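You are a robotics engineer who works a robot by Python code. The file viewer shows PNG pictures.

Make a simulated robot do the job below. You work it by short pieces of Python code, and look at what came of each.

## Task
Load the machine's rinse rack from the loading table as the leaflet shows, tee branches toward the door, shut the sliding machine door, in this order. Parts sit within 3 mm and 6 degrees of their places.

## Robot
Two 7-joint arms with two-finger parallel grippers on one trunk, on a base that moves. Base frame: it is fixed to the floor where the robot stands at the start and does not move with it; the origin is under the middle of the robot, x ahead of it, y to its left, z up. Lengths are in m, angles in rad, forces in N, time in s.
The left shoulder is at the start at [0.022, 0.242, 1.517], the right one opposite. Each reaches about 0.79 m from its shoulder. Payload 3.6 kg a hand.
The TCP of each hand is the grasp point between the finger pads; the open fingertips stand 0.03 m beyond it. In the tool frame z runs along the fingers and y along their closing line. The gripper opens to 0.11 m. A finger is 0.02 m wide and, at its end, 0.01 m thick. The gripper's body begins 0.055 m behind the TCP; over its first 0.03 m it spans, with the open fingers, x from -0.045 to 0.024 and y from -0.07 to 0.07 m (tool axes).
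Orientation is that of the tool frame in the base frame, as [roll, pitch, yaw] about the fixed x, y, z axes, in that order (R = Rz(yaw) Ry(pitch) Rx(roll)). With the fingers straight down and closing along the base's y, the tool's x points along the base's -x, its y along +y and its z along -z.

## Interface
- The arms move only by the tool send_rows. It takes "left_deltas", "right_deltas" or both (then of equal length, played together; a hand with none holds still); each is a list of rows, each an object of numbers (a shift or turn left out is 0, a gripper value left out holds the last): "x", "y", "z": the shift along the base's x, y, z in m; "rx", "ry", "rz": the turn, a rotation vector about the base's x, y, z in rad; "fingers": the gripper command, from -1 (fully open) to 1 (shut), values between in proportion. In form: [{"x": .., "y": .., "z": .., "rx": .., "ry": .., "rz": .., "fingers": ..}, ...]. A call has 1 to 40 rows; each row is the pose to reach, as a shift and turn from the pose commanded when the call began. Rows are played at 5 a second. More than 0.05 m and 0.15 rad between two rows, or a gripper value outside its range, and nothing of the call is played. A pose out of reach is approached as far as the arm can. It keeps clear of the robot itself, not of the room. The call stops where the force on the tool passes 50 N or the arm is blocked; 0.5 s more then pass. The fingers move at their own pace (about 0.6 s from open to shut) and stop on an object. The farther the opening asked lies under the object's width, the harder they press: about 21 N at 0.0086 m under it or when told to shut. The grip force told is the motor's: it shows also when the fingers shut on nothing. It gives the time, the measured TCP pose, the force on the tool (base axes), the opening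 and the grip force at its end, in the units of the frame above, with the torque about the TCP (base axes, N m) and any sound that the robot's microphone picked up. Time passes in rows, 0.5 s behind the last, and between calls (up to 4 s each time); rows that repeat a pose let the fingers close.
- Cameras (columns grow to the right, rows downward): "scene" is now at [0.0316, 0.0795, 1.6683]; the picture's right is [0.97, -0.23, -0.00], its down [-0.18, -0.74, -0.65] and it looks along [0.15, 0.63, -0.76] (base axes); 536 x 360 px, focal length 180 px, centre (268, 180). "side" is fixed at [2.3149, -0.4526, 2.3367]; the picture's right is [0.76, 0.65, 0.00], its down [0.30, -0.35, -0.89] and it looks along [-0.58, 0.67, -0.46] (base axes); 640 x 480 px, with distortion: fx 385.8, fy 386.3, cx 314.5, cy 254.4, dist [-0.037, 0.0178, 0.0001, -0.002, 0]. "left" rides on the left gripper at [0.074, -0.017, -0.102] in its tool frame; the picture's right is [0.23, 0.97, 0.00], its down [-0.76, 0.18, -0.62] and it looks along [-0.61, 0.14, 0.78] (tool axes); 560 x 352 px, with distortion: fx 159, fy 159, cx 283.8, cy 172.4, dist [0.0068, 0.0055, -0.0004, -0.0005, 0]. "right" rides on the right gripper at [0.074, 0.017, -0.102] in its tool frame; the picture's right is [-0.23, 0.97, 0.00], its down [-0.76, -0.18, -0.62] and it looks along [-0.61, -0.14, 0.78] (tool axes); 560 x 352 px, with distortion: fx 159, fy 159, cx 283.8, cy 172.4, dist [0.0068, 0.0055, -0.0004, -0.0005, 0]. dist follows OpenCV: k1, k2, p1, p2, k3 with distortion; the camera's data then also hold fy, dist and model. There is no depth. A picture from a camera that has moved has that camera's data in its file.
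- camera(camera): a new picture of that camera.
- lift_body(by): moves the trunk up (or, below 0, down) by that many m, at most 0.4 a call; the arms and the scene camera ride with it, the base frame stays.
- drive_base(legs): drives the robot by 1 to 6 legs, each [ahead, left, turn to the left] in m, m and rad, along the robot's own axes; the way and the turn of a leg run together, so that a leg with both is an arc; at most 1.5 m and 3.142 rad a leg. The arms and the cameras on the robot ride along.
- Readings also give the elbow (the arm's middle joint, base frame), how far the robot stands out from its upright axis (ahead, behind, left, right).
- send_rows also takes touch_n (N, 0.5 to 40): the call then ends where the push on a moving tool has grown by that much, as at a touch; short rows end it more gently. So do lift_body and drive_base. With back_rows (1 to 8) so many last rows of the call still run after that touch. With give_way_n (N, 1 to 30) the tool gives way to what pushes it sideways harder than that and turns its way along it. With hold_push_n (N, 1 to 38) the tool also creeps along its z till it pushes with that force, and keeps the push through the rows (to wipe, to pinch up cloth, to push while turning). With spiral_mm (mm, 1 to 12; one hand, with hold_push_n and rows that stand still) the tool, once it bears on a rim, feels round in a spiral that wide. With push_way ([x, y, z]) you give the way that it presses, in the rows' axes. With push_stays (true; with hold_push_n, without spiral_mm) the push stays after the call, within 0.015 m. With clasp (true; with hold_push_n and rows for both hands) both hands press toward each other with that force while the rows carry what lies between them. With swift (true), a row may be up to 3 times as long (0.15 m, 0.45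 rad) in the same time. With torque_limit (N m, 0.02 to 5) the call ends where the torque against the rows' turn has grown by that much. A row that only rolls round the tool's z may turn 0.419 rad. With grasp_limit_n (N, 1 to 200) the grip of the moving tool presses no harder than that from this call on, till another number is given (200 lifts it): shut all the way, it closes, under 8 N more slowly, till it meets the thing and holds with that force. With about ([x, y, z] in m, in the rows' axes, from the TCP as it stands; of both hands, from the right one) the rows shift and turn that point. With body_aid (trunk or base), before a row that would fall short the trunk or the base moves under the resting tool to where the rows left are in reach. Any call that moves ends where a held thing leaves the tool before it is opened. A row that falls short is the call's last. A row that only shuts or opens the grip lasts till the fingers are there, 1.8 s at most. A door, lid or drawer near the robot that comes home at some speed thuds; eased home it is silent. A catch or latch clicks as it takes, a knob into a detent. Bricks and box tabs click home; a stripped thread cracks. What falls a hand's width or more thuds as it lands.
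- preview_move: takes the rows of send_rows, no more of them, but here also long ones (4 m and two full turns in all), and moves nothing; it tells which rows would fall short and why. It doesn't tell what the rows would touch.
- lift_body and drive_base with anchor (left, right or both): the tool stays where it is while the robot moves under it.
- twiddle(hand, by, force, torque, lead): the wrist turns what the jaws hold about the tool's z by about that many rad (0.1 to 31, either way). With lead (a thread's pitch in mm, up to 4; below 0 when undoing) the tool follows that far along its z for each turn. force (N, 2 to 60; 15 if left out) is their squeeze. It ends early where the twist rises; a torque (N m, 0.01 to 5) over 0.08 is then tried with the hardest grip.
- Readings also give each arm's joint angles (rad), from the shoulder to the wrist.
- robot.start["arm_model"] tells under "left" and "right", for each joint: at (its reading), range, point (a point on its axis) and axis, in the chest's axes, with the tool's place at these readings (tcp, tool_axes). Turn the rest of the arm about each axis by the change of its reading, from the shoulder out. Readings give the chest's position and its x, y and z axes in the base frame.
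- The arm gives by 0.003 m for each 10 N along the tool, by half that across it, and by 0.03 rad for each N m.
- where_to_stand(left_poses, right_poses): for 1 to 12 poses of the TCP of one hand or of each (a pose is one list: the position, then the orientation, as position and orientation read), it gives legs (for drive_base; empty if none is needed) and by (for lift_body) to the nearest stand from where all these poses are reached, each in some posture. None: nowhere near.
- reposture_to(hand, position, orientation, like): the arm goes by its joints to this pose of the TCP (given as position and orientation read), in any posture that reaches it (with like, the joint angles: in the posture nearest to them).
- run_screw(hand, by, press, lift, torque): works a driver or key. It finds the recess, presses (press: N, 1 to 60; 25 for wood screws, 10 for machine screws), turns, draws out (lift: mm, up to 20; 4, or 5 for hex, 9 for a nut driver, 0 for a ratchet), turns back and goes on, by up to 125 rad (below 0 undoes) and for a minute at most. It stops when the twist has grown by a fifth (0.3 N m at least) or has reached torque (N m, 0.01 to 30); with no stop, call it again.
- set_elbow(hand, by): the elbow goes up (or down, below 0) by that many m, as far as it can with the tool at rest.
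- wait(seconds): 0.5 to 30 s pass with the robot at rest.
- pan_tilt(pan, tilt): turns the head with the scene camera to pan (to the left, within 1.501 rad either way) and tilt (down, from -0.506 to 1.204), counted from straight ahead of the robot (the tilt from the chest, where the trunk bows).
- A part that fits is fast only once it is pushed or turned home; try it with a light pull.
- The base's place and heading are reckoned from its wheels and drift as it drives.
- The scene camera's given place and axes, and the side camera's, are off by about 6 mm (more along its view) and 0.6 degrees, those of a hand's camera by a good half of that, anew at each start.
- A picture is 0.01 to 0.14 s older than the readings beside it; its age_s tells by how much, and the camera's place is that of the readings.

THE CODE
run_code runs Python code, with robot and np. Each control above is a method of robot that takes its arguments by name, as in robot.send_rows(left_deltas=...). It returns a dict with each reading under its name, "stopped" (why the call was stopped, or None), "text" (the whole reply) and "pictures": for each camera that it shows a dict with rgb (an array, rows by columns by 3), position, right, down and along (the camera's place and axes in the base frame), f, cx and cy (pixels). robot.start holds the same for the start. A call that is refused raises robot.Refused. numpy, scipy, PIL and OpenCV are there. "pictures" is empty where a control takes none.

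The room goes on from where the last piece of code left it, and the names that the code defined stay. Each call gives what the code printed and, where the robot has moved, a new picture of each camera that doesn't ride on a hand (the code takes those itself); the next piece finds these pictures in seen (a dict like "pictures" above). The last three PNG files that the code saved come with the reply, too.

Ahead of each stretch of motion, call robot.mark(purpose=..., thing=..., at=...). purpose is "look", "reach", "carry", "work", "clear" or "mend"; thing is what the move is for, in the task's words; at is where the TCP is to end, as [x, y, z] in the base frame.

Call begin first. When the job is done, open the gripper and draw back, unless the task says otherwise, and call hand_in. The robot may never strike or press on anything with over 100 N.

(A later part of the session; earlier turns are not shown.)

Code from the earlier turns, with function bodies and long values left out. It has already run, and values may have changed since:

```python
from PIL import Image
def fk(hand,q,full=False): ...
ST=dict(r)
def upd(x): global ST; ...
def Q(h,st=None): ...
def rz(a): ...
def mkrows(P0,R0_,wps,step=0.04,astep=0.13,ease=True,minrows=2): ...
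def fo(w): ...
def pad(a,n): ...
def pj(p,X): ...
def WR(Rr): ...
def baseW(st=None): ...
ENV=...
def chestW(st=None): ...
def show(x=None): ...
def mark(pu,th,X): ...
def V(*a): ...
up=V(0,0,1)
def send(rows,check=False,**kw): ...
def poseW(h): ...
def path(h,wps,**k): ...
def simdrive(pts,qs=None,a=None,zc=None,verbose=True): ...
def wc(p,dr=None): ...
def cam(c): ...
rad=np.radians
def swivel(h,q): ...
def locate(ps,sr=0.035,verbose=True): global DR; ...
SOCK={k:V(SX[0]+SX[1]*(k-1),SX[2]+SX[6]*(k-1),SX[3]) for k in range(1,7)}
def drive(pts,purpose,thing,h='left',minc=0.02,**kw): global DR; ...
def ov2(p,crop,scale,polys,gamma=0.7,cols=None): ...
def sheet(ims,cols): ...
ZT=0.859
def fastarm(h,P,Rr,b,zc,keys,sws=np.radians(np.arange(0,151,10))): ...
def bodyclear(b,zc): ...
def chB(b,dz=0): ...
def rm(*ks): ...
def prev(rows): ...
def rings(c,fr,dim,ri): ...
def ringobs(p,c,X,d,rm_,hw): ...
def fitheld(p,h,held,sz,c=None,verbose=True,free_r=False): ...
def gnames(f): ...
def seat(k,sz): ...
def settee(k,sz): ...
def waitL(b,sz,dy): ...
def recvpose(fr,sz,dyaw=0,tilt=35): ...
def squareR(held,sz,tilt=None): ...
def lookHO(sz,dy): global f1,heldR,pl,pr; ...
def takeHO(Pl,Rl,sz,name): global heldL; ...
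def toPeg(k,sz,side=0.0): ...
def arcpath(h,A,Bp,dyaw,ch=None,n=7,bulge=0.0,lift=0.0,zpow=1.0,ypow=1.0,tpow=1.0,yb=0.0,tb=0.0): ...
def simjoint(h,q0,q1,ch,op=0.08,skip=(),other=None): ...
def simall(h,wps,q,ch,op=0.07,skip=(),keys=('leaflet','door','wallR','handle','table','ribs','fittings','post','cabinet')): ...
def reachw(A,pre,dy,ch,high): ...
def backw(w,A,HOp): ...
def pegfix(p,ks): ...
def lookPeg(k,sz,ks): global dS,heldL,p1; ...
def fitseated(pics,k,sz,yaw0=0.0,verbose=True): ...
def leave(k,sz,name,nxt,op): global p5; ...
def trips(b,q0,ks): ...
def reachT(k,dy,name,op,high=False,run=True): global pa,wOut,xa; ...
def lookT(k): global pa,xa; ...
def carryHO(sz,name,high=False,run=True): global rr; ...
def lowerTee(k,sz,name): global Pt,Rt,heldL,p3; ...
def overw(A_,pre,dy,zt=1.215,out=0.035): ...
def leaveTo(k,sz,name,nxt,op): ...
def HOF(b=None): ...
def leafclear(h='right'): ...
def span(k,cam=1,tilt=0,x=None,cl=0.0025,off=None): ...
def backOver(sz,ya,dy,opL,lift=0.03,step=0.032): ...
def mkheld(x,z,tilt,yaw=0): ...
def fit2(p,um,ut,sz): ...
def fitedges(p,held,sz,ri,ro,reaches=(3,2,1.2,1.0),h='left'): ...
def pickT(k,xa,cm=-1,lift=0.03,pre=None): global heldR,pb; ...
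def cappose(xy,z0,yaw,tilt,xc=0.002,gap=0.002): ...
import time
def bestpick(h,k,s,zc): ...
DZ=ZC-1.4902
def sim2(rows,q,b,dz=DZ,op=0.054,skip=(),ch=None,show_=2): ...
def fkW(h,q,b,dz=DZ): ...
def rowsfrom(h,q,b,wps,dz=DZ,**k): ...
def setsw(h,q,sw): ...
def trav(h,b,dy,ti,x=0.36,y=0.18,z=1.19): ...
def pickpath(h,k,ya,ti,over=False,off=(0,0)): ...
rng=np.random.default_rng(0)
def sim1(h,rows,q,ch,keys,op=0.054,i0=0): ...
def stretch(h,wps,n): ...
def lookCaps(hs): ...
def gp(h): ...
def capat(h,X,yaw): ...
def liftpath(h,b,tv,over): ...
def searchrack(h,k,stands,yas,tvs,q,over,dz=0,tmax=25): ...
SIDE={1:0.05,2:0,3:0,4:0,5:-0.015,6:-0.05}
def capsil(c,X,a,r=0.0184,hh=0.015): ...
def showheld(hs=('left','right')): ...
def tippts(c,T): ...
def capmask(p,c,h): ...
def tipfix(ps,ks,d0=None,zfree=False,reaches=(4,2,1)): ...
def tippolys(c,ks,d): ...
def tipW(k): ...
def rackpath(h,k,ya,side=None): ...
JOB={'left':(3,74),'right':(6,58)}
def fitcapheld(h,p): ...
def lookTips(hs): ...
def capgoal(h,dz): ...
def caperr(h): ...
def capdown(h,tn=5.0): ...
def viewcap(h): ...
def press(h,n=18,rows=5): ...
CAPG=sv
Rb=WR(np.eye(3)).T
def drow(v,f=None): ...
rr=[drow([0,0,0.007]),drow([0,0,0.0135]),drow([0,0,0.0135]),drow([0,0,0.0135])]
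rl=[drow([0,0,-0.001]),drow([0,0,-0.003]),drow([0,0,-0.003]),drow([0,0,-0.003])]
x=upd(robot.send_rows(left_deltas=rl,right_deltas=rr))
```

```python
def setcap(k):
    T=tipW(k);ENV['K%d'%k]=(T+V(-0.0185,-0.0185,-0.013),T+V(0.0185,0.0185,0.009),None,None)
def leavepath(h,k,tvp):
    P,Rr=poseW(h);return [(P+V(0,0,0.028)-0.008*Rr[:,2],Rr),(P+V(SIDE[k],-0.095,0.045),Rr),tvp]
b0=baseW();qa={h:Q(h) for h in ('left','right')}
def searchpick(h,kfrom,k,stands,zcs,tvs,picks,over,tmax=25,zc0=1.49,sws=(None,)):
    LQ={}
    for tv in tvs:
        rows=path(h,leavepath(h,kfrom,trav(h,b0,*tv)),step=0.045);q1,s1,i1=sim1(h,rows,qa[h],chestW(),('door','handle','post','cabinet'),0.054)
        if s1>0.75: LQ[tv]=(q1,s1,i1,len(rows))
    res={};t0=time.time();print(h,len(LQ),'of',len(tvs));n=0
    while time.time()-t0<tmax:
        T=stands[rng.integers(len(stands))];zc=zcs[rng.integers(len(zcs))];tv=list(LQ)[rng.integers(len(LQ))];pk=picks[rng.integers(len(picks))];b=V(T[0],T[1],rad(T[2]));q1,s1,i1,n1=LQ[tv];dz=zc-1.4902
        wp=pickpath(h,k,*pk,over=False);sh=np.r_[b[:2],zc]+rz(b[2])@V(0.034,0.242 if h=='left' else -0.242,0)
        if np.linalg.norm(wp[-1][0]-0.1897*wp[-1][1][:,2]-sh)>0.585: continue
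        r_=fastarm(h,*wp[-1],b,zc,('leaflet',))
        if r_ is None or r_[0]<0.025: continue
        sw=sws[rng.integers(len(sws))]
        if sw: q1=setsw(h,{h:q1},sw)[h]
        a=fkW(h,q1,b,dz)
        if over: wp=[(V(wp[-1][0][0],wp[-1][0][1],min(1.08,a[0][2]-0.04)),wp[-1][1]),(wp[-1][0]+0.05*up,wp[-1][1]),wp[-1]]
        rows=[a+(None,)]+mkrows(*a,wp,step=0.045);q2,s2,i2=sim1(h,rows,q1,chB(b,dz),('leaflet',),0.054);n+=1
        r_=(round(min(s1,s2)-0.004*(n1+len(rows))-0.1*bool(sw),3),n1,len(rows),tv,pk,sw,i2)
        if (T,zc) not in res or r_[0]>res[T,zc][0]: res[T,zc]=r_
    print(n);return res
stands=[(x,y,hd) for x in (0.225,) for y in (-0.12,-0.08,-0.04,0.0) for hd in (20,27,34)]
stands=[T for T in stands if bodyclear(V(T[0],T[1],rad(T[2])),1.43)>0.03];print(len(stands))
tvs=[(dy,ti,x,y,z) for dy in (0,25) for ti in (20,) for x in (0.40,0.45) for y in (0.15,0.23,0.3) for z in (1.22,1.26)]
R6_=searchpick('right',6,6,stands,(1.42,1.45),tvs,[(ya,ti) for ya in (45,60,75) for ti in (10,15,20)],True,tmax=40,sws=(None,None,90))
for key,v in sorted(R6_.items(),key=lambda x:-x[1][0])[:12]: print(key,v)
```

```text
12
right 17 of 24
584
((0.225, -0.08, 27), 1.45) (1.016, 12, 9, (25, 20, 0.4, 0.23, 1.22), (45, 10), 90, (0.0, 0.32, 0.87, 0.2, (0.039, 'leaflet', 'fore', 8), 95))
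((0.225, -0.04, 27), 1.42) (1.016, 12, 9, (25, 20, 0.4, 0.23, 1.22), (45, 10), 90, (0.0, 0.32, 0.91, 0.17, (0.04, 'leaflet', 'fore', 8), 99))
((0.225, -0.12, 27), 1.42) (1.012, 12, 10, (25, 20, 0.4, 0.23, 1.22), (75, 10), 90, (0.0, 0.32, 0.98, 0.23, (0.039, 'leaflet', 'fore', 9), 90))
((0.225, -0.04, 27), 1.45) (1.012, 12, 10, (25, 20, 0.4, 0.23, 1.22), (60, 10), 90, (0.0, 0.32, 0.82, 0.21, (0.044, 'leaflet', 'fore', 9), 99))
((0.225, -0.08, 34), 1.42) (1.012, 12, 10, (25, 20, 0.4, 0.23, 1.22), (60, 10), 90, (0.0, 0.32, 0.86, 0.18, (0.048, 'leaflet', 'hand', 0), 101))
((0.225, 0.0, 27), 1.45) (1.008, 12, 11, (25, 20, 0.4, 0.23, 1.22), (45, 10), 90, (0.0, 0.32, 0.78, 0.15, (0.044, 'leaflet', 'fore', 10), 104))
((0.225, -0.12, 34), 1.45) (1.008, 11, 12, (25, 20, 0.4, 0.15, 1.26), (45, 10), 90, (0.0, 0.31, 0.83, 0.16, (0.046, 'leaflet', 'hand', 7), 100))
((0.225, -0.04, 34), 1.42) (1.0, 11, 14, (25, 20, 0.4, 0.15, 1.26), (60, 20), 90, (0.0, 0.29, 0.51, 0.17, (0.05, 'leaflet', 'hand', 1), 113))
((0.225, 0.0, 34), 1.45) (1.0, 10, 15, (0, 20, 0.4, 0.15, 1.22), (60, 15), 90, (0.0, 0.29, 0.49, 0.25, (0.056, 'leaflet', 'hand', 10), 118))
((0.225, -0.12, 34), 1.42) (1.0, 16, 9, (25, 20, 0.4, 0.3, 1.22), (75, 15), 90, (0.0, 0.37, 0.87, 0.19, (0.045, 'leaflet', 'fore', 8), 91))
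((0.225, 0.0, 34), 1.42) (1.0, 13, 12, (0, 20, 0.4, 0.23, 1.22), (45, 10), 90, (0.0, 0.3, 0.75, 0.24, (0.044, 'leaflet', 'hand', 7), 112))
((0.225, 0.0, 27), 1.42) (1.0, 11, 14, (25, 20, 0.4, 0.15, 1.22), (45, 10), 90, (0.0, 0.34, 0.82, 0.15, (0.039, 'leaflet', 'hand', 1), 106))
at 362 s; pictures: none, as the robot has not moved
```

```python
tvs=[(dy,ti,x,y,z) for dy in (25,45) for ti in (20,30) for x in (0.36,0.40) for y in (0.2,0.26,0.32) for z in (1.24,1.28)]
R6n=searchpick('right',6,6,stands,(1.42,1.45),tvs,[(ya,ti) for ya in (45,60,75) for ti in (10,15,20)],True,tmax=25)
tvl=[(dy,32,x,y,z) for dy in (0,-30) for x in (0.38,) for y in (0.1,0.18) for z in (1.13,)]
L2=searchpick('left',3,2,stands,(1.42,1.45),tvl,[(ya,ti) for ya in (-30,-40) for ti in (25,32)],False,tmax=12)
for nm,R_ in (('elbow',R6_),('none',R6n)):
    o=sorted([(min(R_[k][0],L2[k][0]),k) for k in R_ if k in L2],reverse=True)
    for s,k in o[:5]: print(nm,s,k,R_[k],'\n        ',L2[k])
```

```text
right 40 of 48
570
left 4 of 4
287
elbow 1.016 ((0.225, -0.04, 27), 1.42) (1.016, 12, 9, (25, 20, 0.4, 0.23, 1.22), (45, 10), 90, (0.0, 0.32, 0.91, 0.17, (0.04, 'leaflet', 'fore', 8), 99)) 
         (1.128, 9, 9, (-30, 32, 0.38, 0.1, 1.13), (-40, 32), None, (0.0, 0.39, 0.83, 0.22, (0.039, 'leaflet', 'hand', 6), 47))
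elbow 1.016 ((0.225, -0.08, 27), 1.45) (1.016, 12, 9, (25, 20, 0.4, 0.23, 1.22), (45, 10), 90, (0.0, 0.32, 0.87, 0.2, (0.039, 'leaflet', 'fore', 8), 95)) 
         (1.124, 6, 13, (0, 32, 0.38, 0.1, 1.13), (-40, 32), None, (0.0, 0.42, 0.68, 0.25, (0.039, 'leaflet', 'hand', 10), 55))
elbow 1.012 ((0.225, -0.04, 27), 1.45) (1.012, 12, 10, (25, 20, 0.4, 0.23, 1.22), (60, 10), 90, (0.0, 0.32, 0.82, 0.21, (0.044, 'leaflet', 'fore', 9), 99)) 
         (1.124, 6, 13, (0, 32, 0.38, 0.1, 1.13), (-40, 32), None, (0.0, 0.39, 0.66, 0.25, (0.039, 'leaflet', 'hand', 10), 54))
elbow 1.012 ((0.225, -0.08, 34), 1.42) (1.012, 12, 10, (25, 20, 0.4, 0.23, 1.22), (60, 10), 90, (0.0, 0.32, 0.86, 0.18, (0.048, 'leaflet', 'hand', 0), 101)) 
         (1.116, 7, 14, (0, 32, 0.38, 0.18, 1.13), (-40, 32), None, (0.0, 0.32, 0.82, 0.23, (0.039, 'leaflet', 'hand', 11), 48))
elbow 1.012 ((0.225, -0.12, 27), 1.42) (1.012, 12, 10, (25, 20, 0.4, 0.23, 1.22), (75, 10), 90, (0.0, 0.32, 0.98, 0.23, (0.039, 'leaflet', 'fore', 9), 90)) 
         (1.124, 6, 13, (0, 32, 0.38, 0.1, 1.13), (-40, 32), None, (0.0, 0.42, 0.82, 0.24, (0.037, 'leaflet', 'hand', 9), 54))
none 0.663 ((0.225, 0.0, 34), 1.45) (0.663, 16, 10, (45, 30, 0.36, 0.32, 1.24), (60, 10), None, (0.0, 0.28, 0.99, 0.17, (0.023, 'leaflet', 'fore', 9), 83)) 
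         (0.857, 6, 13, (0, 32, 0.38, 0.1, 1.13), (-30, 32), None, (0.0, 0.16, 0.6, 0.29, (0.028, 'leaflet', 'hand', 10), 52))
none 0.633 ((0.225, -0.04, 34), 1.45) (0.633, 14, 11, (45, 30, 0.36, 0.26, 1.24), (75, 10), None, (0.0, 0.19, 1.07, 0.15, (0.022, 'leaflet', 'fore', 10), 77)) 
         (1.124, 9, 10, (-30, 32, 0.38, 0.1, 1.13), (-40, 32), None, (0.0, 0.21, 0.68, 0.29, (0.039, 'leaflet', 'hand', 7), 46))
none 0.396 ((0.225, 0.0, 34), 1.42) (0.396, 15, 11, (45, 30, 0.4, 0.26, 1.24), (75, 20), None, (0.0, 0.33, 0.83, 0.15, (0.015, 'leaflet', 'fore', 10), 89)) 
         (1.112, 10, 12, (-30, 32, 0.38, 0.18, 1.13), (-40, 32), None, (0.0, 0.23, 0.8, 0.24, (0.039, 'leaflet', 'hand', 9), 42))
none 0.396 ((0.225, -0.08, 34), 1.45) (0.396, 17, 9, (45, 30, 0.4, 0.32, 1.24), (75, 15), None, (0.0, 0.41, 1.0, 0.17, (0.015, 'leaflet', 'fore', 8), 73)) 
         (1.12, 10, 10, (-30, 32, 0.38, 0.18, 1.13), (-40, 32), None, (0.0, 0.27, 0.72, 0.29, (0.039, 'leaflet', 'hand', 7), 45))
none 0.396 ((0.225, -0.12, 34), 1.45) (0.396, 16, 10, (45, 30, 0.36, 0.32, 1.24), (75, 10), None, (0.0, 0.28, 0.99, 0.25, (0.015, 'leaflet', 'fore', 9), 65)) 
         (1.124, 9, 10, (-30, 32, 0.38, 0.1, 1.13), (-40, 32), None, (0.0, 0.32, 0.74, 0.28, (0.04, 'leaflet', 'hand', 7), 48))
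at 362 s; pictures: none, as the robot has not moved
```

```python
T2=V(0.22,-0.05,rad(28))
tl=trav('left',b0,-15,32,0.38,0.12,1.13);tr=trav('right',b0,25,20,0.40,0.23,1.24)
def relrows(h,k,tvp,n=None):
    P,Rr=poseW(h);wp=leavepath(h,k,tvp);wp[-1]=wp[-1]+(fo(0.056),)
    return [(P,Rr,fo(0.052))]+(path(h,wp,step=0.045) if n is None else stretch(h,wp,n))
rr=relrows('right',6,tr);rl=relrows('left',3,tl,len(rr)-3)
setcap(3);setcap(6)
q1=sim2({'left':rl,'right':rr},qa,None,ch=chestW(),op=0.052,show_=8,skip=('R3','R6','R3b','R6b'))
print(simdrive([T2],q1,b0,1.49,verbose=False)[:4]);print(prev({'left':rl,'right':rr}))
q2=setsw('right',q1,90)
PK={'left':(2,-40,32),'right':(6,50,15)}
wr=pickpath('right',*PK['right'],True);wr[0]=(V(wr[0][0][0],wr[0][0][1],1.08),wr[0][1])
q3=sim2({'left':rowsfrom('left',q2,T2,pickpath('left',*PK['left'])),'right':rowsfrom('right',q2,T2,wr)},q2,T2,skip=('C2','C6'),show_=5)
```

```text
n14 e0.000 mg(0.3, 'r4') dq0.20 j6 1.36 pair 0.028 [(0.001, 'K3', 'l', 'hand', 0), (0.001, 'K6', 'r', 'hand', 0), (0.012, 'block', 'l', 'hand', 0), (0.014, 'R4', 'l', 'hand', 0), (0.016, 'R2', 'l', 'hand', 0), (0.017, 'peg3', 'l', 'hand', 0), (0.017, 'peg6', 'r', 'hand', 0), (0.023, 'R4b', 'l', 'hand', 0)] sw [42, 62] [[0.3, 0.5, -0.9, 2.1, 0.8, -1.8, 1.3], [0.6, 0.9, -0.7, 2.2, 1.6, -2.0, 1.2]]
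[(0.046, 'table', 'body', 'column', (0.22, -0.05, 0.49)), (0.056, 'handle', 'right', 'hand', (-0.23, 0.19, 1.29)), (0.058, 'door', 'left', 'hand', (-0.06, 0.15, 1.02)), (0.081, 'latch', 'left', 'upper', (-0.19, 0.19, 1.22))]
every row is in reach
  n10 e0.000 mg(0.37, 'r4') dq0.24 j6 0.72 pair 0.158 [(0.018, 'C3', 'l', 'hand', 9), (0.026, 'plate', 'l', 'hand', 9), (0.037, 'leaflet', 'r', 'fore', 9), (0.04, 'leaflet', 'l', 'hand', 8), (0.046, 'ribs', 'r', 'hand', 9)] sw [50, 101] [[0.6, -0.0, -1.3, 0.9, 1.1, -0.7, -0.2], [0.8, 0.7, -1.6, 1.2, 1.3, -0.7, 0.5]]
at 362 s; pictures: scene, side
```

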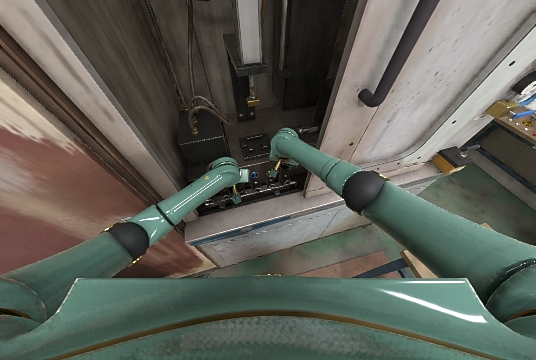

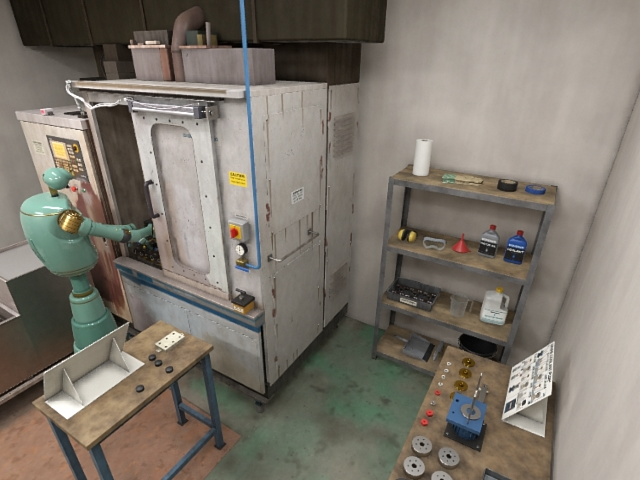

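```python
i_=sim1('right',rr,qa['right'],chestW(),('door','handle'),0.054);print(i_[2])
assert i_[2][4][0]>0.02
mark('clear','cap',tl[0]);send({'left':rl,'right':rr})
CAPG0=CAPG;CAPG={}
def viewrack(p,caps,sc=7):
    c=wc(p);ks=[k for k in range(1,7) if k not in caps]
    d=tipfix([p],ks,zfree=True)[0] if ks else np.zeros(3);print('rack shift',d)
    uv=pj(c,np.array([tipW(1),tipW(6),SOCK[1],SOCK[6]]))[0];x0,y0=(uv.min(0)-18).astype(int).clip(0);x1,y1=(uv.max(0)+18).astype(int);sc=min(sc,1850//(x1-x0))
    return ov2(c,(x0,y0,x1,y1),sc,[capsil(c,tipW(k)+d-0.012*up,up) for k in caps],gamma=0.6)
pl=cam('left');Image.fromarray(viewrack(pl,(3,6))).save('a.png')
```

```text
(0.0, 0.3, 1.4, 0.2, (0.037, 'door', 'fore', 1), 62)
left [-0.2435  0.592   1.1308] F [-0.6  0.7 -0.2] T [ 0.01 -0.01  0.02] open 0.0565 0.1 q [ 0.32  0.52 -0.88  2.14  0.76 -1.77  1.3 ] elb [-0.565  0.423  1.227]
right [0.0973 0.5122 1.2414] F [-0.2 -0.7  0.1] T [-0.01 -0.02  0.03] open 0.0564 0.1 q [ 0.64  0.94 -0.72  2.23  1.61 -1.93  1.16] elb [0.271 0.22  1.342]
base [-0.2338  0.1936  1.2918] chest z 1.4907 t 365.0
rack shift [-0.0001  0.0007  0.0006]
at 365 s; pictures: scene, side, a.png
```

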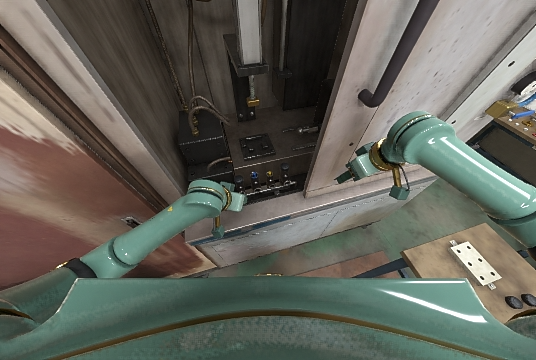

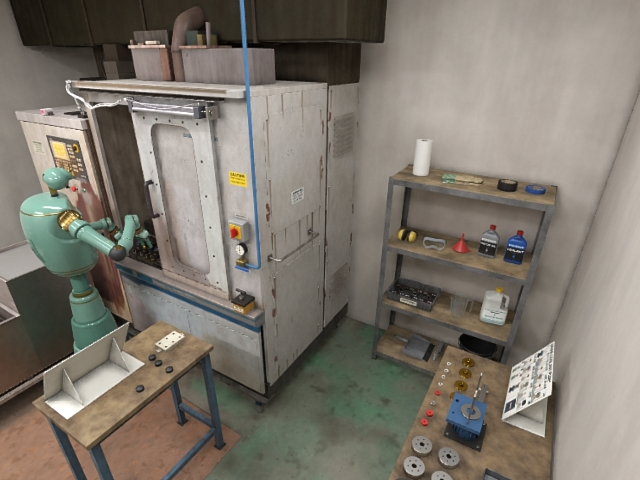

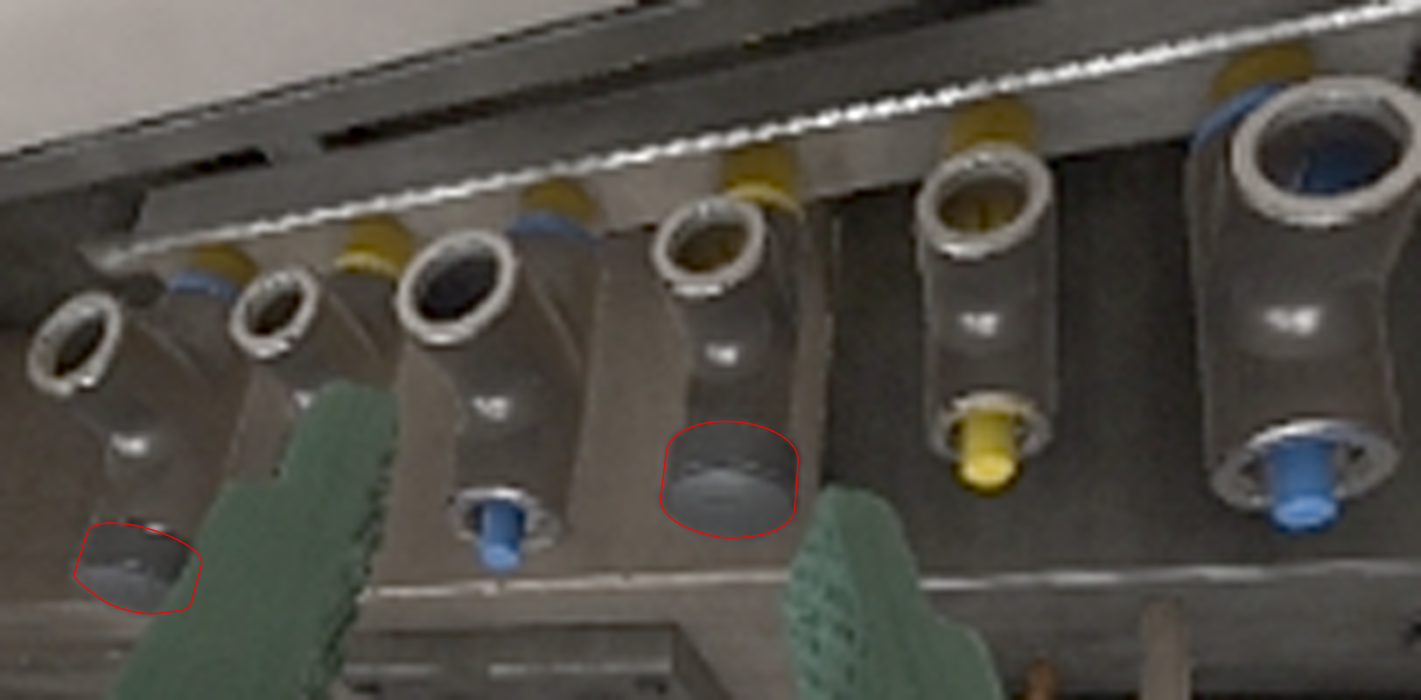

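```python
drive([T2],'reach','cap')
pl=cam('left');pr=cam('right');ps=cam('scene');locate([pl,pr,ps]);print(leafclear(),leafclear('left'))
qa={h:Q(h) for h in ('left','right')};b1=baseW()
for sw in (80,90):
    q2=setsw('right',qa,sw);print(sw,'elbow dz',fk('right',q2['right'],True)[2][3][2]-fk('right',qa['right'],True)[2][3][2])
    sim2({'left':rowsfrom('left',q2,b1,pickpath('left',*PK['left'])),'right':rowsfrom('right',q2,b1,wr)},q2,b1,skip=('C2','C6'),show_=5)
```

```text
(0.046, 'table', 'body', 'column', (0.22, -0.05, 0.49)) (0.059, 'door', 'left', 'hand', (-0.06, 0.15, 1.02))
left [0.4966 0.2348 1.1298] F [-0.6  0.4 -0.7] T [-0.06  0.01  0.  ] open 0.0565 0.1 q [ 0.32  0.52 -0.88  2.14  0.76 -1.78  1.3 ] elb [0.154 0.349 1.227]
right [ 0.6774 -0.0656  1.2415] F [ 0.7 -0.4 -0.2] T [-0.03  0.01  0.02] open 0.0564 0.1 q [ 0.64  0.94 -0.72  2.23  1.61 -1.93  1.16] elb [ 0.589 -0.391  1.34 ]
base [ 0.2212 -0.043   0.4943] chest z 1.4912 t 368.7
fix: base [ 0.2229 -0.0321  0.5206] shift [0.0017 0.011  0.0263] inl 95 / 135 med 0.32 {'ltable': 15, 'ldoor': 6, 'rtable': 6, 'rdoor': 7, 'rfloor': 1, 'sleaf': 22, 'stable': 29, 'sdoor': 8, 'sfloor': 1}
{'upper': 0.155, 'fore': 0.158, 'wrist': 0.197, 'hand': 0.096} {'upper': 0.498, 'fore': 0.291, 'wrist': 0.251, 'hand': 0.207}
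80 elbow dz 0.06428697017210451
  n10 e0.000 mg(0.33, 'l2') dq0.25 j6 0.72 pair 0.158 [(0.018, 'C3', 'l', 'hand', 9), (0.02, 'leaflet', 'r', 'fore', 9), (0.026, 'plate', 'l', 'hand', 9), (0.039, 'leaflet', 'l', 'hand', 7), (0.046, 'ribs', 'r', 'hand', 9)] sw [48, 88] [[0.6, -0.1, -1.3, 0.8, 1.1, -0.7, -0.2], [0.6, 0.8, -1.2, 1.3, 1.2, -0.9, 0.4]]
90 elbow dz 0.10752139494908523
  n10 e0.000 mg(0.33, 'l2') dq0.25 j6 0.68 pair 0.158 [(0.018, 'C3', 'l', 'hand', 9), (0.026, 'plate', 'l', 'hand', 9), (0.039, 'leaflet', 'l', 'hand', 7), (0.04, 'leaflet', 'r', 'hand', 5), (0.046, 'ribs', 'r', 'hand', 9)] sw [48, 105] [[0.6, -0.1, -1.3, 0.8, 1.1, -0.7, -0.2], [0.8, 0.8, -1.7, 1.3, 1.2, -0.7, 0.5]]
at 369 s; pictures: scene, side
```

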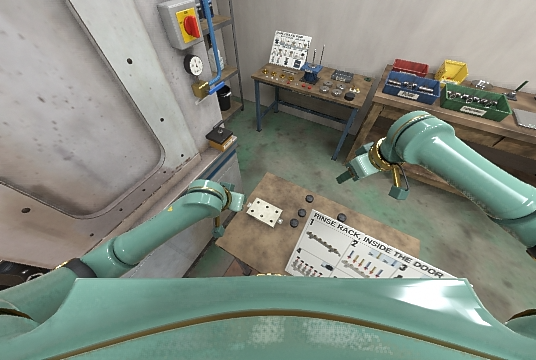

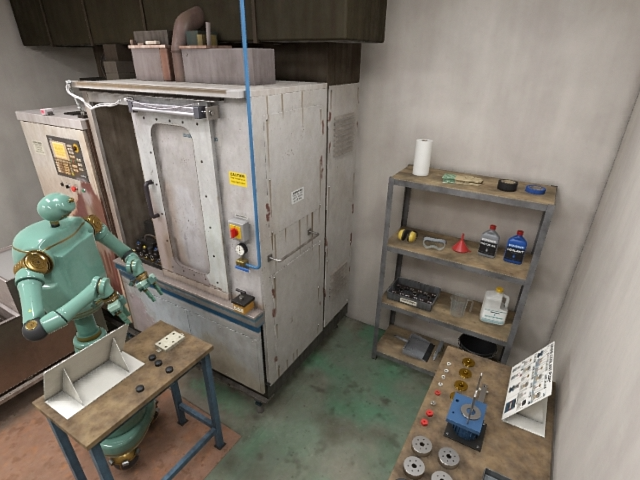

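```python
print(bodyclear(b1,1.44))
mark('reach','cap',wr[-1][0]);upd(robot.set_elbow(hand='right',by=0.10));show()
upd(robot.lift_body(by=-0.05));show();print(leafclear(),np.degrees(swivel('right',Q('right'))))
qa={h:Q(h) for h in ('left','right')}
wl=pickpath('left',*PK['left'])
rr=path('right',wr[:-1],step=0.04);rl=stretch('left',wl[:-1],max(len(rr),9))
q=sim2({'left':rl,'right':rr},qa,None,ch=chestW(),op=0.056,show_=4)
q=sim2({'left':mkrows(*wl[-2],wl[-1:]),'right':mkrows(*wr[-2],wr[-1:])},q,None,ch=chestW(),op=0.056,show_=4,skip=('C2','C6'))
print(prev({'left':rl+[wl[-1]+(None,)],'right':rr}))
```

```text
0.043287985572741855
left [0.4929 0.2537 1.133 ] F [-0.  -0.7  0.6] T [ 0.02 -0.01 -0.01] open 0.0565 0.0 q [ 0.32  0.52 -0.88  2.14  0.76 -1.77  1.3 ] elb [0.146 0.357 1.227]
right [ 0.6816 -0.0429  1.2418] F [-0.4 -0.5  0.4] T [-0.01  0.01  0.02] open 0.0564 0.1 q [ 1.23  1.11 -1.43  2.22  1.54 -1.5   1.16] elb [ 0.631 -0.384  1.437]
base [ 0.2228 -0.0318  0.5206] chest z 1.4938 t 370.1
left [0.4913 0.2534 1.0826] F [-0.6  0.  -0.3] T [-0.01 -0.04  0.  ] open 0.0565 0.0 q [ 0.11  0.31 -0.61  2.16  0.67 -1.85  1.03] elb [0.132 0.283 1.139]
right [ 0.6798 -0.0436  1.1931] F [-0.5 -0.2  0.2] T [ 0.01 -0.02  0.  ] open 0.0564 0.1 q [ 1.12  1.1  -1.28  2.24  1.57 -1.58  1.17] elb [ 0.632 -0.388  1.369]
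base [ 0.2228 -0.0318  0.5206] chest z 1.4391 t 371.4
{'upper': 0.185, 'fore': 0.188, 'wrist': 0.149, 'hand': 0.059} 83.40722493231463
  n9 e0.000 mg(0.32, 'r4') dq0.17 j6 0.93 pair 0.187 [(0.037, 'C6', 'r', 'hand', 8), (0.039, 'leaflet', 'l', 'hand', 8), (0.042, 'leaflet', 'r', 'hand', 5), (0.043, 'plate', 'l', 'hand', 8)] sw [35, 93] [[0.5, 0.1, -1.1, 1.3, 0.9, -1.1, -0.0], [0.7, 0.9, -1.4, 1.5, 1.2, -0.9, 0.6]]
  n3 e0.000 mg(0.31, 'l2') dq0.20 j6 0.80 pair 0.158 [(0.018, 'C3', 'l', 'hand', 2), (0.025, 'plate', 'l', 'hand', 2), (0.029, 'leaflet', 'r', 'fore', 2), (0.04, 'leaflet', 'l', 'hand', 0)] sw [34, 94] [[0.5, -0.1, -1.1, 0.9, 0.9, -0.8, -0.3], [0.7, 0.8, -1.4, 1.3, 1.2, -0.8, 0.5]]
every row is in reach
at 371 s; pictures: scene, side
```

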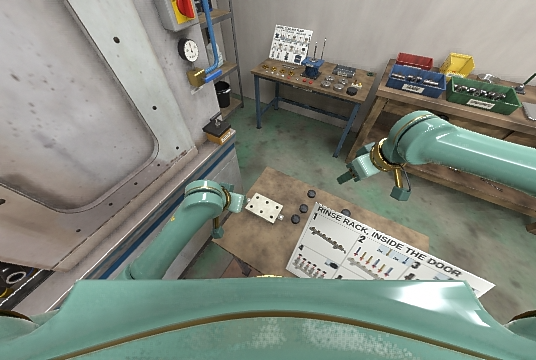

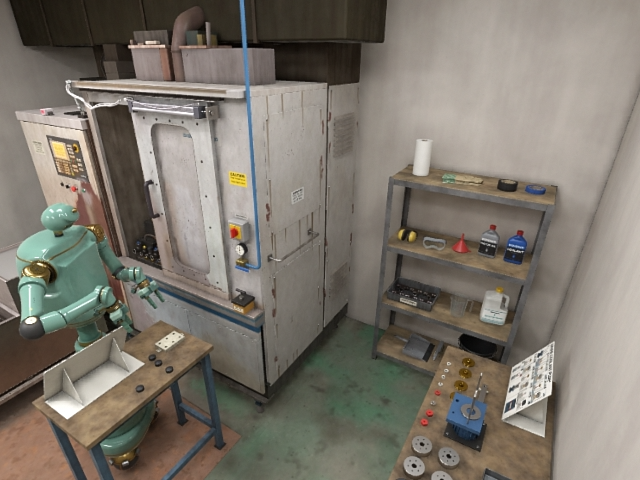

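```python
mark('reach','cap',wr[-1][0]);send({'left':rl,'right':rr},check=True);print(leafclear(),leafclear('left'))
XY=lookCaps(('left','right'))
G={h:gp(h) for h in ('left','right')}
q=sim2({h:path(h,[G[h]],step=0.022) for h in G},{h:Q(h) for h in G},None,ch=chestW(),op=0.056,show_=4,skip=('C2','C6'))
```

```text
left [0.5978 0.0909 0.9476] F [ 0.7 -1.   0.3] T [ 0.    0.02 -0.03] open 0.0565 0.1 q [ 0.48  0.08 -1.07  1.28  0.91 -1.08 -0.04] elb [0.258 0.266 1.166]
right [ 0.7574 -0.1151  0.9438] F [-0.1  0.9  0. ] T [-0.02  0.    0.01] open 0.0564 0.0 q [ 0.7   0.93 -1.34  1.48  1.22 -0.93  0.58] elb [ 0.599 -0.364  1.276]
base [ 0.2228 -0.0318  0.5206] chest z 1.4391 t 373.7
{'upper': 0.093, 'fore': 0.053, 'wrist': 0.071, 'hand': 0.076} {'upper': 0.339, 'fore': 0.111, 'wrist': 0.075, 'hand': 0.04}
left 2 [-0.0001 -0.0015] 0.25 66 free (array([0.6276, 0.0641, 0.0185, 0.0155]), 0.07, 66)
right 6 [-0.0005  0.0005] 0.03 66 free (array([ 0.7599, -0.1109,  0.0185,  0.0146]), 0.03, 66)
  n4 e0.000 mg(0.3, 'l2') dq0.15 j6 0.82 pair 0.156 [(0.017, 'C3', 'l', 'hand', 3), (0.027, 'leaflet', 'r', 'fore', 3), (0.027, 'plate', 'l', 'hand', 3), (0.04, 'leaflet', 'l', 'hand', 0)] sw [33, 93] [[0.5, -0.1, -1.1, 0.9, 0.9, -0.8, -0.3], [0.7, 0.8, -1.4, 1.3, 1.2, -0.8, 0.5]]
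at 374 s; pictures: scene, side, a.png
```

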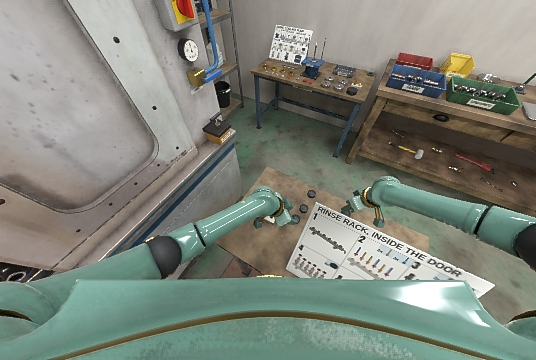

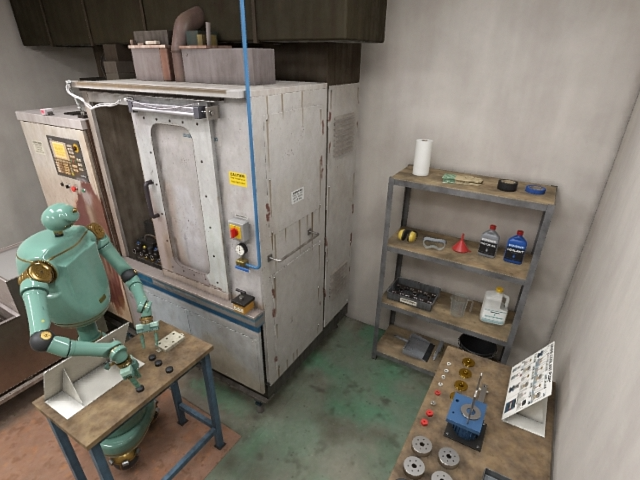

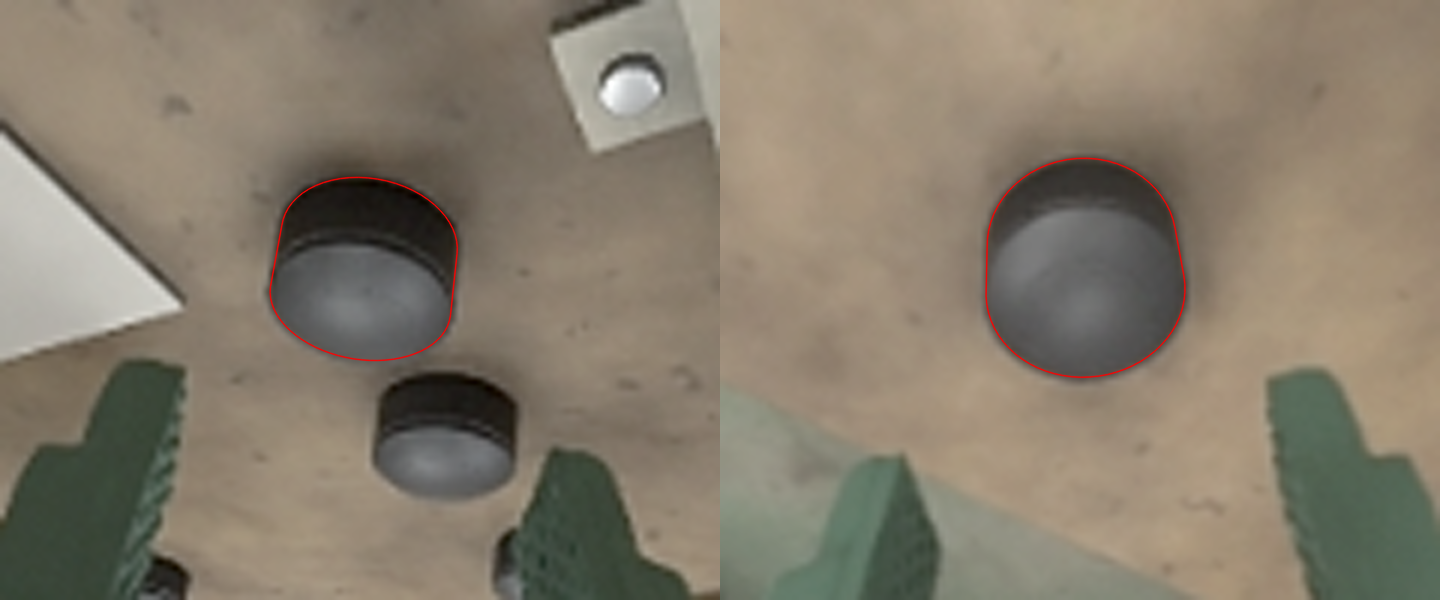

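```python
def grabCaps():
    global CAPG
    rows={h:path(h,[G[h]],step=0.022) for h in G};n=max(len(v) for v in rows.values())
    for h in G: rows[h]=pad(rows[h],n)+[G[h]+(None,),G[h]+(1.0,)]
    mark('reach','cap',G['right'][0]);send(rows,check=True);print(leafclear())
    for h in G: print(poseW(h)[0]-G[h][0])
    XY3=lookCaps(('left','right'))
    CAPG={h:(poseW(h)[1].T@(V(*XY3[h],ZT)-poseW(h)[0]),poseW(h)[1].T@up) for h in G};print(CAPG)
grabCaps()
```

```text
left [0.62   0.0722 0.8933] F [0.3 1.  0. ] T [0.01 0.02 0.  ] open 0.0375 20.8 q [ 0.54 -0.11 -1.09  0.83  0.93 -0.82 -0.28] elb [0.296 0.218 1.178]
right [ 0.7552 -0.1154  0.8926] F [0.2 0.2 0.4] T [0.01 0.03 0.04] open 0.0375 20.6 q [ 0.65  0.82 -1.35  1.28  1.19 -0.81  0.47] elb [ 0.595 -0.338  1.25 ]
base [ 0.2228 -0.0318  0.5206] chest z 1.4391 t 376.0
{'upper': 0.065, 'fore': 0.024, 'wrist': 0.08, 'hand': 0.099}
[0.0008 0.0012 0.0016]
[-0.0014 -0.0007  0.    ]
left 2 [ 0.0006 -0.0018] 0.26 49 free (array([0.6277, 0.0643, 0.018 , 0.0173]), 0.22, 52)
right 6 [-0.0008  0.0009] 0.21 58 free (array([ 0.7599, -0.1103,  0.0189,  0.0144]), 0.04, 56)
{'left': (array([ 0.0077, -0.0005,  0.0344]), array([-0.5266, -0.0051, -0.8501])), 'right': (array([ 0.0029, -0.    ,  0.034 ]), array([-0.2573,  0.0004, -0.9663]))}
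at 376 s; pictures: scene, side, a.png
```

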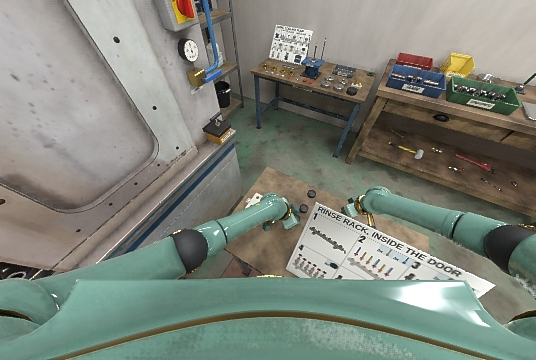

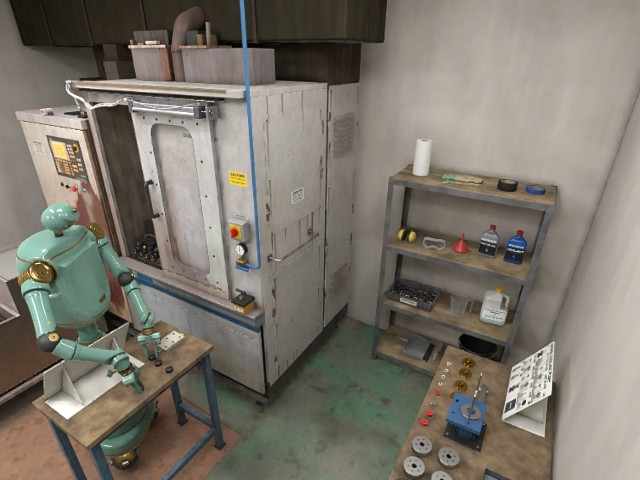

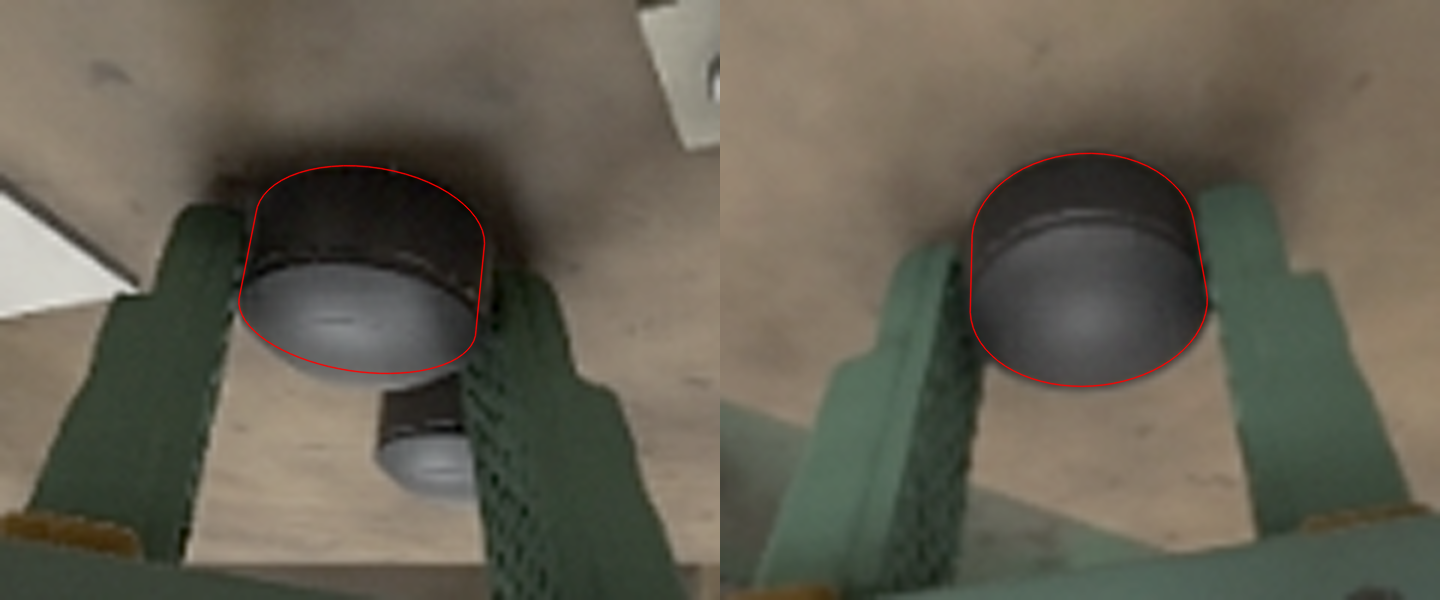

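```python
rm('C2','C6');qa={h:Q(h) for h in ('left','right')};DT={'left':V(0,0,0),'right':V(0,0,0)}
def liftpath(h,b,tv,over):
    P,Rr=poseW(h);T_=trav(h,b,*tv)
    if over: return [(P+0.05*up,Rr),(V(P[0],P[1],1.10),Rr),T_]
    return [(P+0.05*up-0.02*Rr[:,2],Rr),T_]
stands=[(x,y,hd) for x in (-0.18,-0.14,-0.10,-0.06) for y in (0.12,0.16,0.2) for hd in (80,88,96)]
RL=searchrack('left',1,stands,(108,114),[(dy,32,x,y,1.11) for dy in (-10,10) for x in (0.37,) for y in (0.08,0.14)],qa['left'],False,dz=DZ,tmax=15)
RR=searchrack('right',4,stands,(80,90,100),[(dy,15,x,y,z) for dy in (10,25) for x in (0.40,0.44) for y in (0.12,0.2) for z in (1.18,)],qa['right'],True,dz=DZ,tmax=30)
o=sorted([(min(RL[T][0],RR[T][0]),T) for T in RL if T in RR],reverse=True)
for s,T in o[:8]: print(s,T,RL[T],'\n      ',RR[T])
```

```text
left 4
right 8
0.487 (-0.1, 0.16, 96) (0.487, 11, 9, (-10, 32, 0.37, 0.14, 1.11), 114, (0.0, 0.31, 1.57, 0.18, (0.017, 'post', 'hand', 7), 28)) 
       (0.941, 14, 9, (10, 15, 0.4, 0.12, 1.18), 100, (0.0, 0.34, 1.41, 0.27, (0.031, 'handle', 'fore', 0), 68))
0.487 (-0.18, 0.16, 96) (0.487, 11, 9, (-10, 32, 0.37, 0.08, 1.11), 114, (0.0, 0.28, 1.61, 0.17, (0.017, 'post', 'hand', 7), 23)) 
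       (1.12, 11, 9, (10, 15, 0.4, 0.2, 1.18), 90, (0.0, 0.42, 1.5, 0.22, (0.039, 'door', 'fore', 6), 71))
0.483 (-0.14, 0.2, 88) (0.483, 11, 10, (-10, 32, 0.37, 0.14, 1.11), 114, (0.0, 0.26, 1.82, 0.15, (0.017, 'post', 'hand', 8), 24)) 
       (0.741, 14, 9, (10, 15, 0.4, 0.12, 1.18), 80, (0.0, 0.3, 1.53, 0.26, (0.025, 'handle', 'fore', 0), 70))
0.483 (-0.18, 0.2, 88) (0.483, 11, 10, (-10, 32, 0.37, 0.08, 1.11), 114, (0.0, 0.34, 1.84, 0.14, (0.017, 'post', 'hand', 8), 18)) 
       (1.045, 14, 8, (10, 15, 0.4, 0.12, 1.18), 90, (0.0, 0.47, 1.53, 0.23, (0.034, 'handle', 'fore', 0), 69))
0.483 (-0.18, 0.16, 88) (0.483, 11, 10, (-10, 32, 0.37, 0.14, 1.11), 114, (0.0, 0.28, 1.73, 0.15, (0.017, 'post', 'hand', 8), 24)) 
       (1.112, 11, 11, (25, 15, 0.4, 0.2, 1.18), 100, (0.0, 0.36, 1.39, 0.26, (0.039, 'door', 'hand', 0), 68))
0.479 (-0.14, 0.16, 96) (0.479, 14, 8, (10, 32, 0.37, 0.14, 1.11), 114, (0.0, 0.34, 1.6, 0.18, (0.017, 'post', 'hand', 6), 22)) 
       (1.112, 14, 8, (10, 15, 0.4, 0.12, 1.18), 90, (0.0, 0.46, 1.48, 0.25, (0.036, 'handle', 'fore', 0), 70))
0.479 (-0.18, 0.2, 80) (0.479, 14, 8, (10, 32, 0.37, 0.14, 1.11), 114, (0.0, 0.31, 1.91, 0.13, (0.017, 'post', 'hand', 6), 15)) 
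       (1.104, 14, 10, (25, 15, 0.4, 0.12, 1.18), 90, (0.0, 0.23, 1.44, 0.26, (0.036, 'door', 'hand', 0), 68))
0.367 (-0.1, 0.2, 88) (0.483, 11, 10, (-10, 32, 0.37, 0.08, 1.11), 114, (0.0, 0.32, 1.78, 0.16, (0.017, 'post', 'hand', 8), 24)) 
       (0.367, 14, 11, (10, 15, 0.4, 0.12, 1.18), 100, (0.0, 0.22, 1.43, 0.23, (0.014, 'door', 'hand', 0), 67))
at 376 s; pictures: none, as the robot has not moved
```

```python
b1=baseW();S2=V(-0.16,0.165,rad(88))
wl=liftpath('left',b1,(0,32,0.37,0.12,1.11),False);wr=liftpath('right',b1,(12,15,0.40,0.17,1.18),True)
rr=path('right',wr,step=0.045);rl=stretch('left',wl,len(rr))
q1=sim2({'left':rl,'right':rr},qa,None,ch=chestW(),op=0.04,show_=4)
print(simdrive([S2],q1,b1,1.44,verbose=False)[:4])
for yl,yr in ((111,90),(111,100)):
    q2=sim2({'left':rowsfrom('left',q1,S2,rackpath('left',1,yl)),'right':rowsfrom('right',q1,S2,rackpath('right',4,yr))},q1,S2,op=0.052,skip=('R1','R4','R1b','R4b','peg1','peg4'),show_=6)
print(prev({'left':rl,'right':rr}))
```

```text
n12 e0.000 mg(0.29, 'l4') dq0.23 j6 0.88 pair 0.159 [(0.027, 'leaflet', 'l', 'hand', 2), (0.033, 'C3', 'l', 'hand', 0), (0.039, 'leaflet', 'r', 'fore', 0), (0.045, 'plate', 'l', 'hand', 0)] sw [12, 79] [[0.1, 0.2, -0.6, 2.2, 0.6, -2.1, 1.3], [1.2, 0.8, -1.4, 2.1, 1.6, -1.8, 1.7]]
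[(0.029, 'handle', 'right', 'wrist', (-0.12, 0.16, 1.45)), (0.035, 'door', 'right', 'hand', (-0.16, 0.16, 1.54)), (0.043, 'table', 'body', 'column', (0.22, -0.03, 0.52)), (0.051, 'leaflet', 'right', 'hand', (0.22, -0.03, 0.52))]
  n10 e0.000 mg(0.27, 'r2') dq0.31 j6 1.40 pair 0.039 [(0.01, 'hose', 'l', 'hand', 6), (0.013, 'block', 'l', 'hand', 7), (0.014, 'K3', 'r', 'hand', 9), (0.016, 'post', 'l', 'hand', 6), (0.026, 'R3', 'r', 'hand', 9), (0.026, 'R5', 'r', 'hand', 9)] sw [22, 68] [[0.5, 0.1, -0.5, 1.4, 0.5, -1.7, 1.3], [1.1, -0.1, -1.4, 0.6, 1.3, -1.4, 1.2]]
  n10 e0.000 mg(0.31, 'r2') dq0.30 j6 1.39 pair 0.039 [(0.01, 'hose', 'l', 'hand', 6), (0.013, 'K3', 'r', 'hand', 9), (0.013, 'block', 'l', 'hand', 7), (0.016, 'post', 'l', 'hand', 6), (0.026, 'R5', 'r', 'hand', 9), (0.027, 'peg5', 'r', 'hand', 9)] sw [22, 67] [[0.5, 0.1, -0.5, 1.4, 0.5, -1.7, 1.3], [1.1, -0.1, -1.3, 0.7, 1.3, -1.4, 1.0]]
every row is in reach
at 376 s; pictures: scene, side
```

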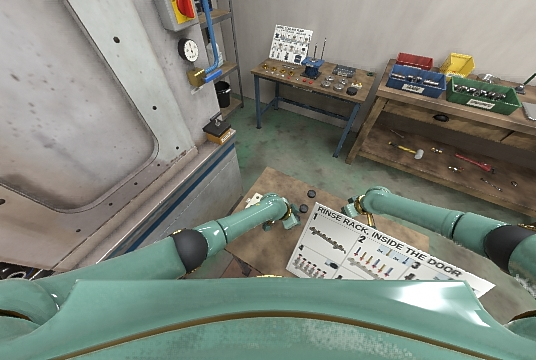

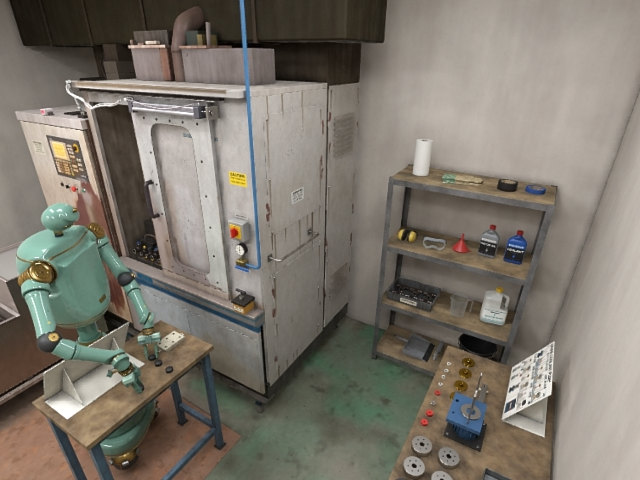

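```python
wr=liftpath('right',b1,(12,15,0.38,0.17,1.18),True);rr=path('right',wr,step=0.045);rl=stretch('left',wl,len(rr))
q1=sim2({'left':rl,'right':rr},qa,None,ch=chestW(),op=0.04,show_=4)
mark('carry','cap',wr[-1][0]);send({'left':rl,'right':rr},check=True);showheld()
if min(ST['left_opening'],ST['right_opening'])>0.035:
    drive([S2],'carry','cap',minc=0.03)
    pl=cam('left');pr=cam('right');ps=cam('scene');locate([pl,pr,ps])
    for p in (pl,pr,ps): print(p['name'],tipfix([p],(1,2,4,5),zfree=True))
    Image.fromarray(sheet([pl['rgb'],pr['rgb']],2)).save('b.png')
```

```text
n12 e0.000 mg(0.29, 'l4') dq0.23 j6 0.88 pair 0.159 [(0.027, 'leaflet', 'l', 'hand', 2), (0.031, 'leaflet', 'r', 'hand', 11), (0.033, 'C3', 'l', 'hand', 0), (0.045, 'plate', 'l', 'hand', 0)] sw [12, 79] [[0.1, 0.2, -0.6, 2.2, 0.6, -2.1, 1.3], [1.2, 0.8, -1.4, 2.2, 1.6, -1.9, 1.7]]
left [0.4836 0.2571 1.1109] F [-1.  -0.1 -0.5] T [-0.02 -0.04 -0.02] open 0.0375 21.1 q [ 0.05  0.12 -0.53  2.22  0.56 -2.11  1.22] elb [0.145 0.227 1.127]
right [0.6364 0.0108 1.1791] F [ 0.4  0.5 -0.3] T [-0.   -0.02  0.04] open 0.0375 20.7 q [ 1.17  0.83 -1.38  2.21  1.62 -1.85  1.72] elb [ 0.655 -0.306  1.348]
base [ 0.2228 -0.0318  0.5206] chest z 1.4396 t 378.9
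   (0.031, 'leaflet', 'right', 'hand', (0.22, -0.03, 0.52)) (0.043, 'table', 'body', 'column', (0.22, -0.03, 0.52))
left [-0.2701  0.5389  1.1104] F [ 0.2  0.6 -0.2] T [-0.03 -0.   -0.03] open 0.0375 20.7 q [ 0.05  0.12 -0.53  2.22  0.56 -2.11  1.22] elb [-0.424  0.236  1.126]
right [0.0199 0.5373 1.1785] F [-0.1  0.4 -0.5] T [-0.02 -0.01  0.02] open 0.0375 21.1 q [ 1.17  0.83 -1.38  2.21  1.63 -1.85  1.72] elb [0.298 0.386 1.347]
base [-0.158   0.1633  1.5342] chest z 1.4396 t 382.0
fix: base [-0.1523  0.1546  1.5507] shift [ 0.0057 -0.0086  0.0165] inl 12 / 15 med 0.43 {'rdoor': 1, 'rmach': 1, 'sdoor': 2, 'sfloor': 8}
left (array([-0.0004,  0.0009,  0.0001]), 0.19, [(2, 13), (4, 15), (5, 15)], np.float64(0.31))
right (array([ 0.0002, -0.0015,  0.0006]), 0.17, [(1, 15), (2, 15), (4, 14)], np.float64(0.28))
scene (array([-0.0003,  0.0001,  0.    ]), 0.13, [(1, 15), (2, 15), (4, 15), (5, 15)], np.float64(0.01))
at 382 s; pictures: scene, side, a.png, b.png
```

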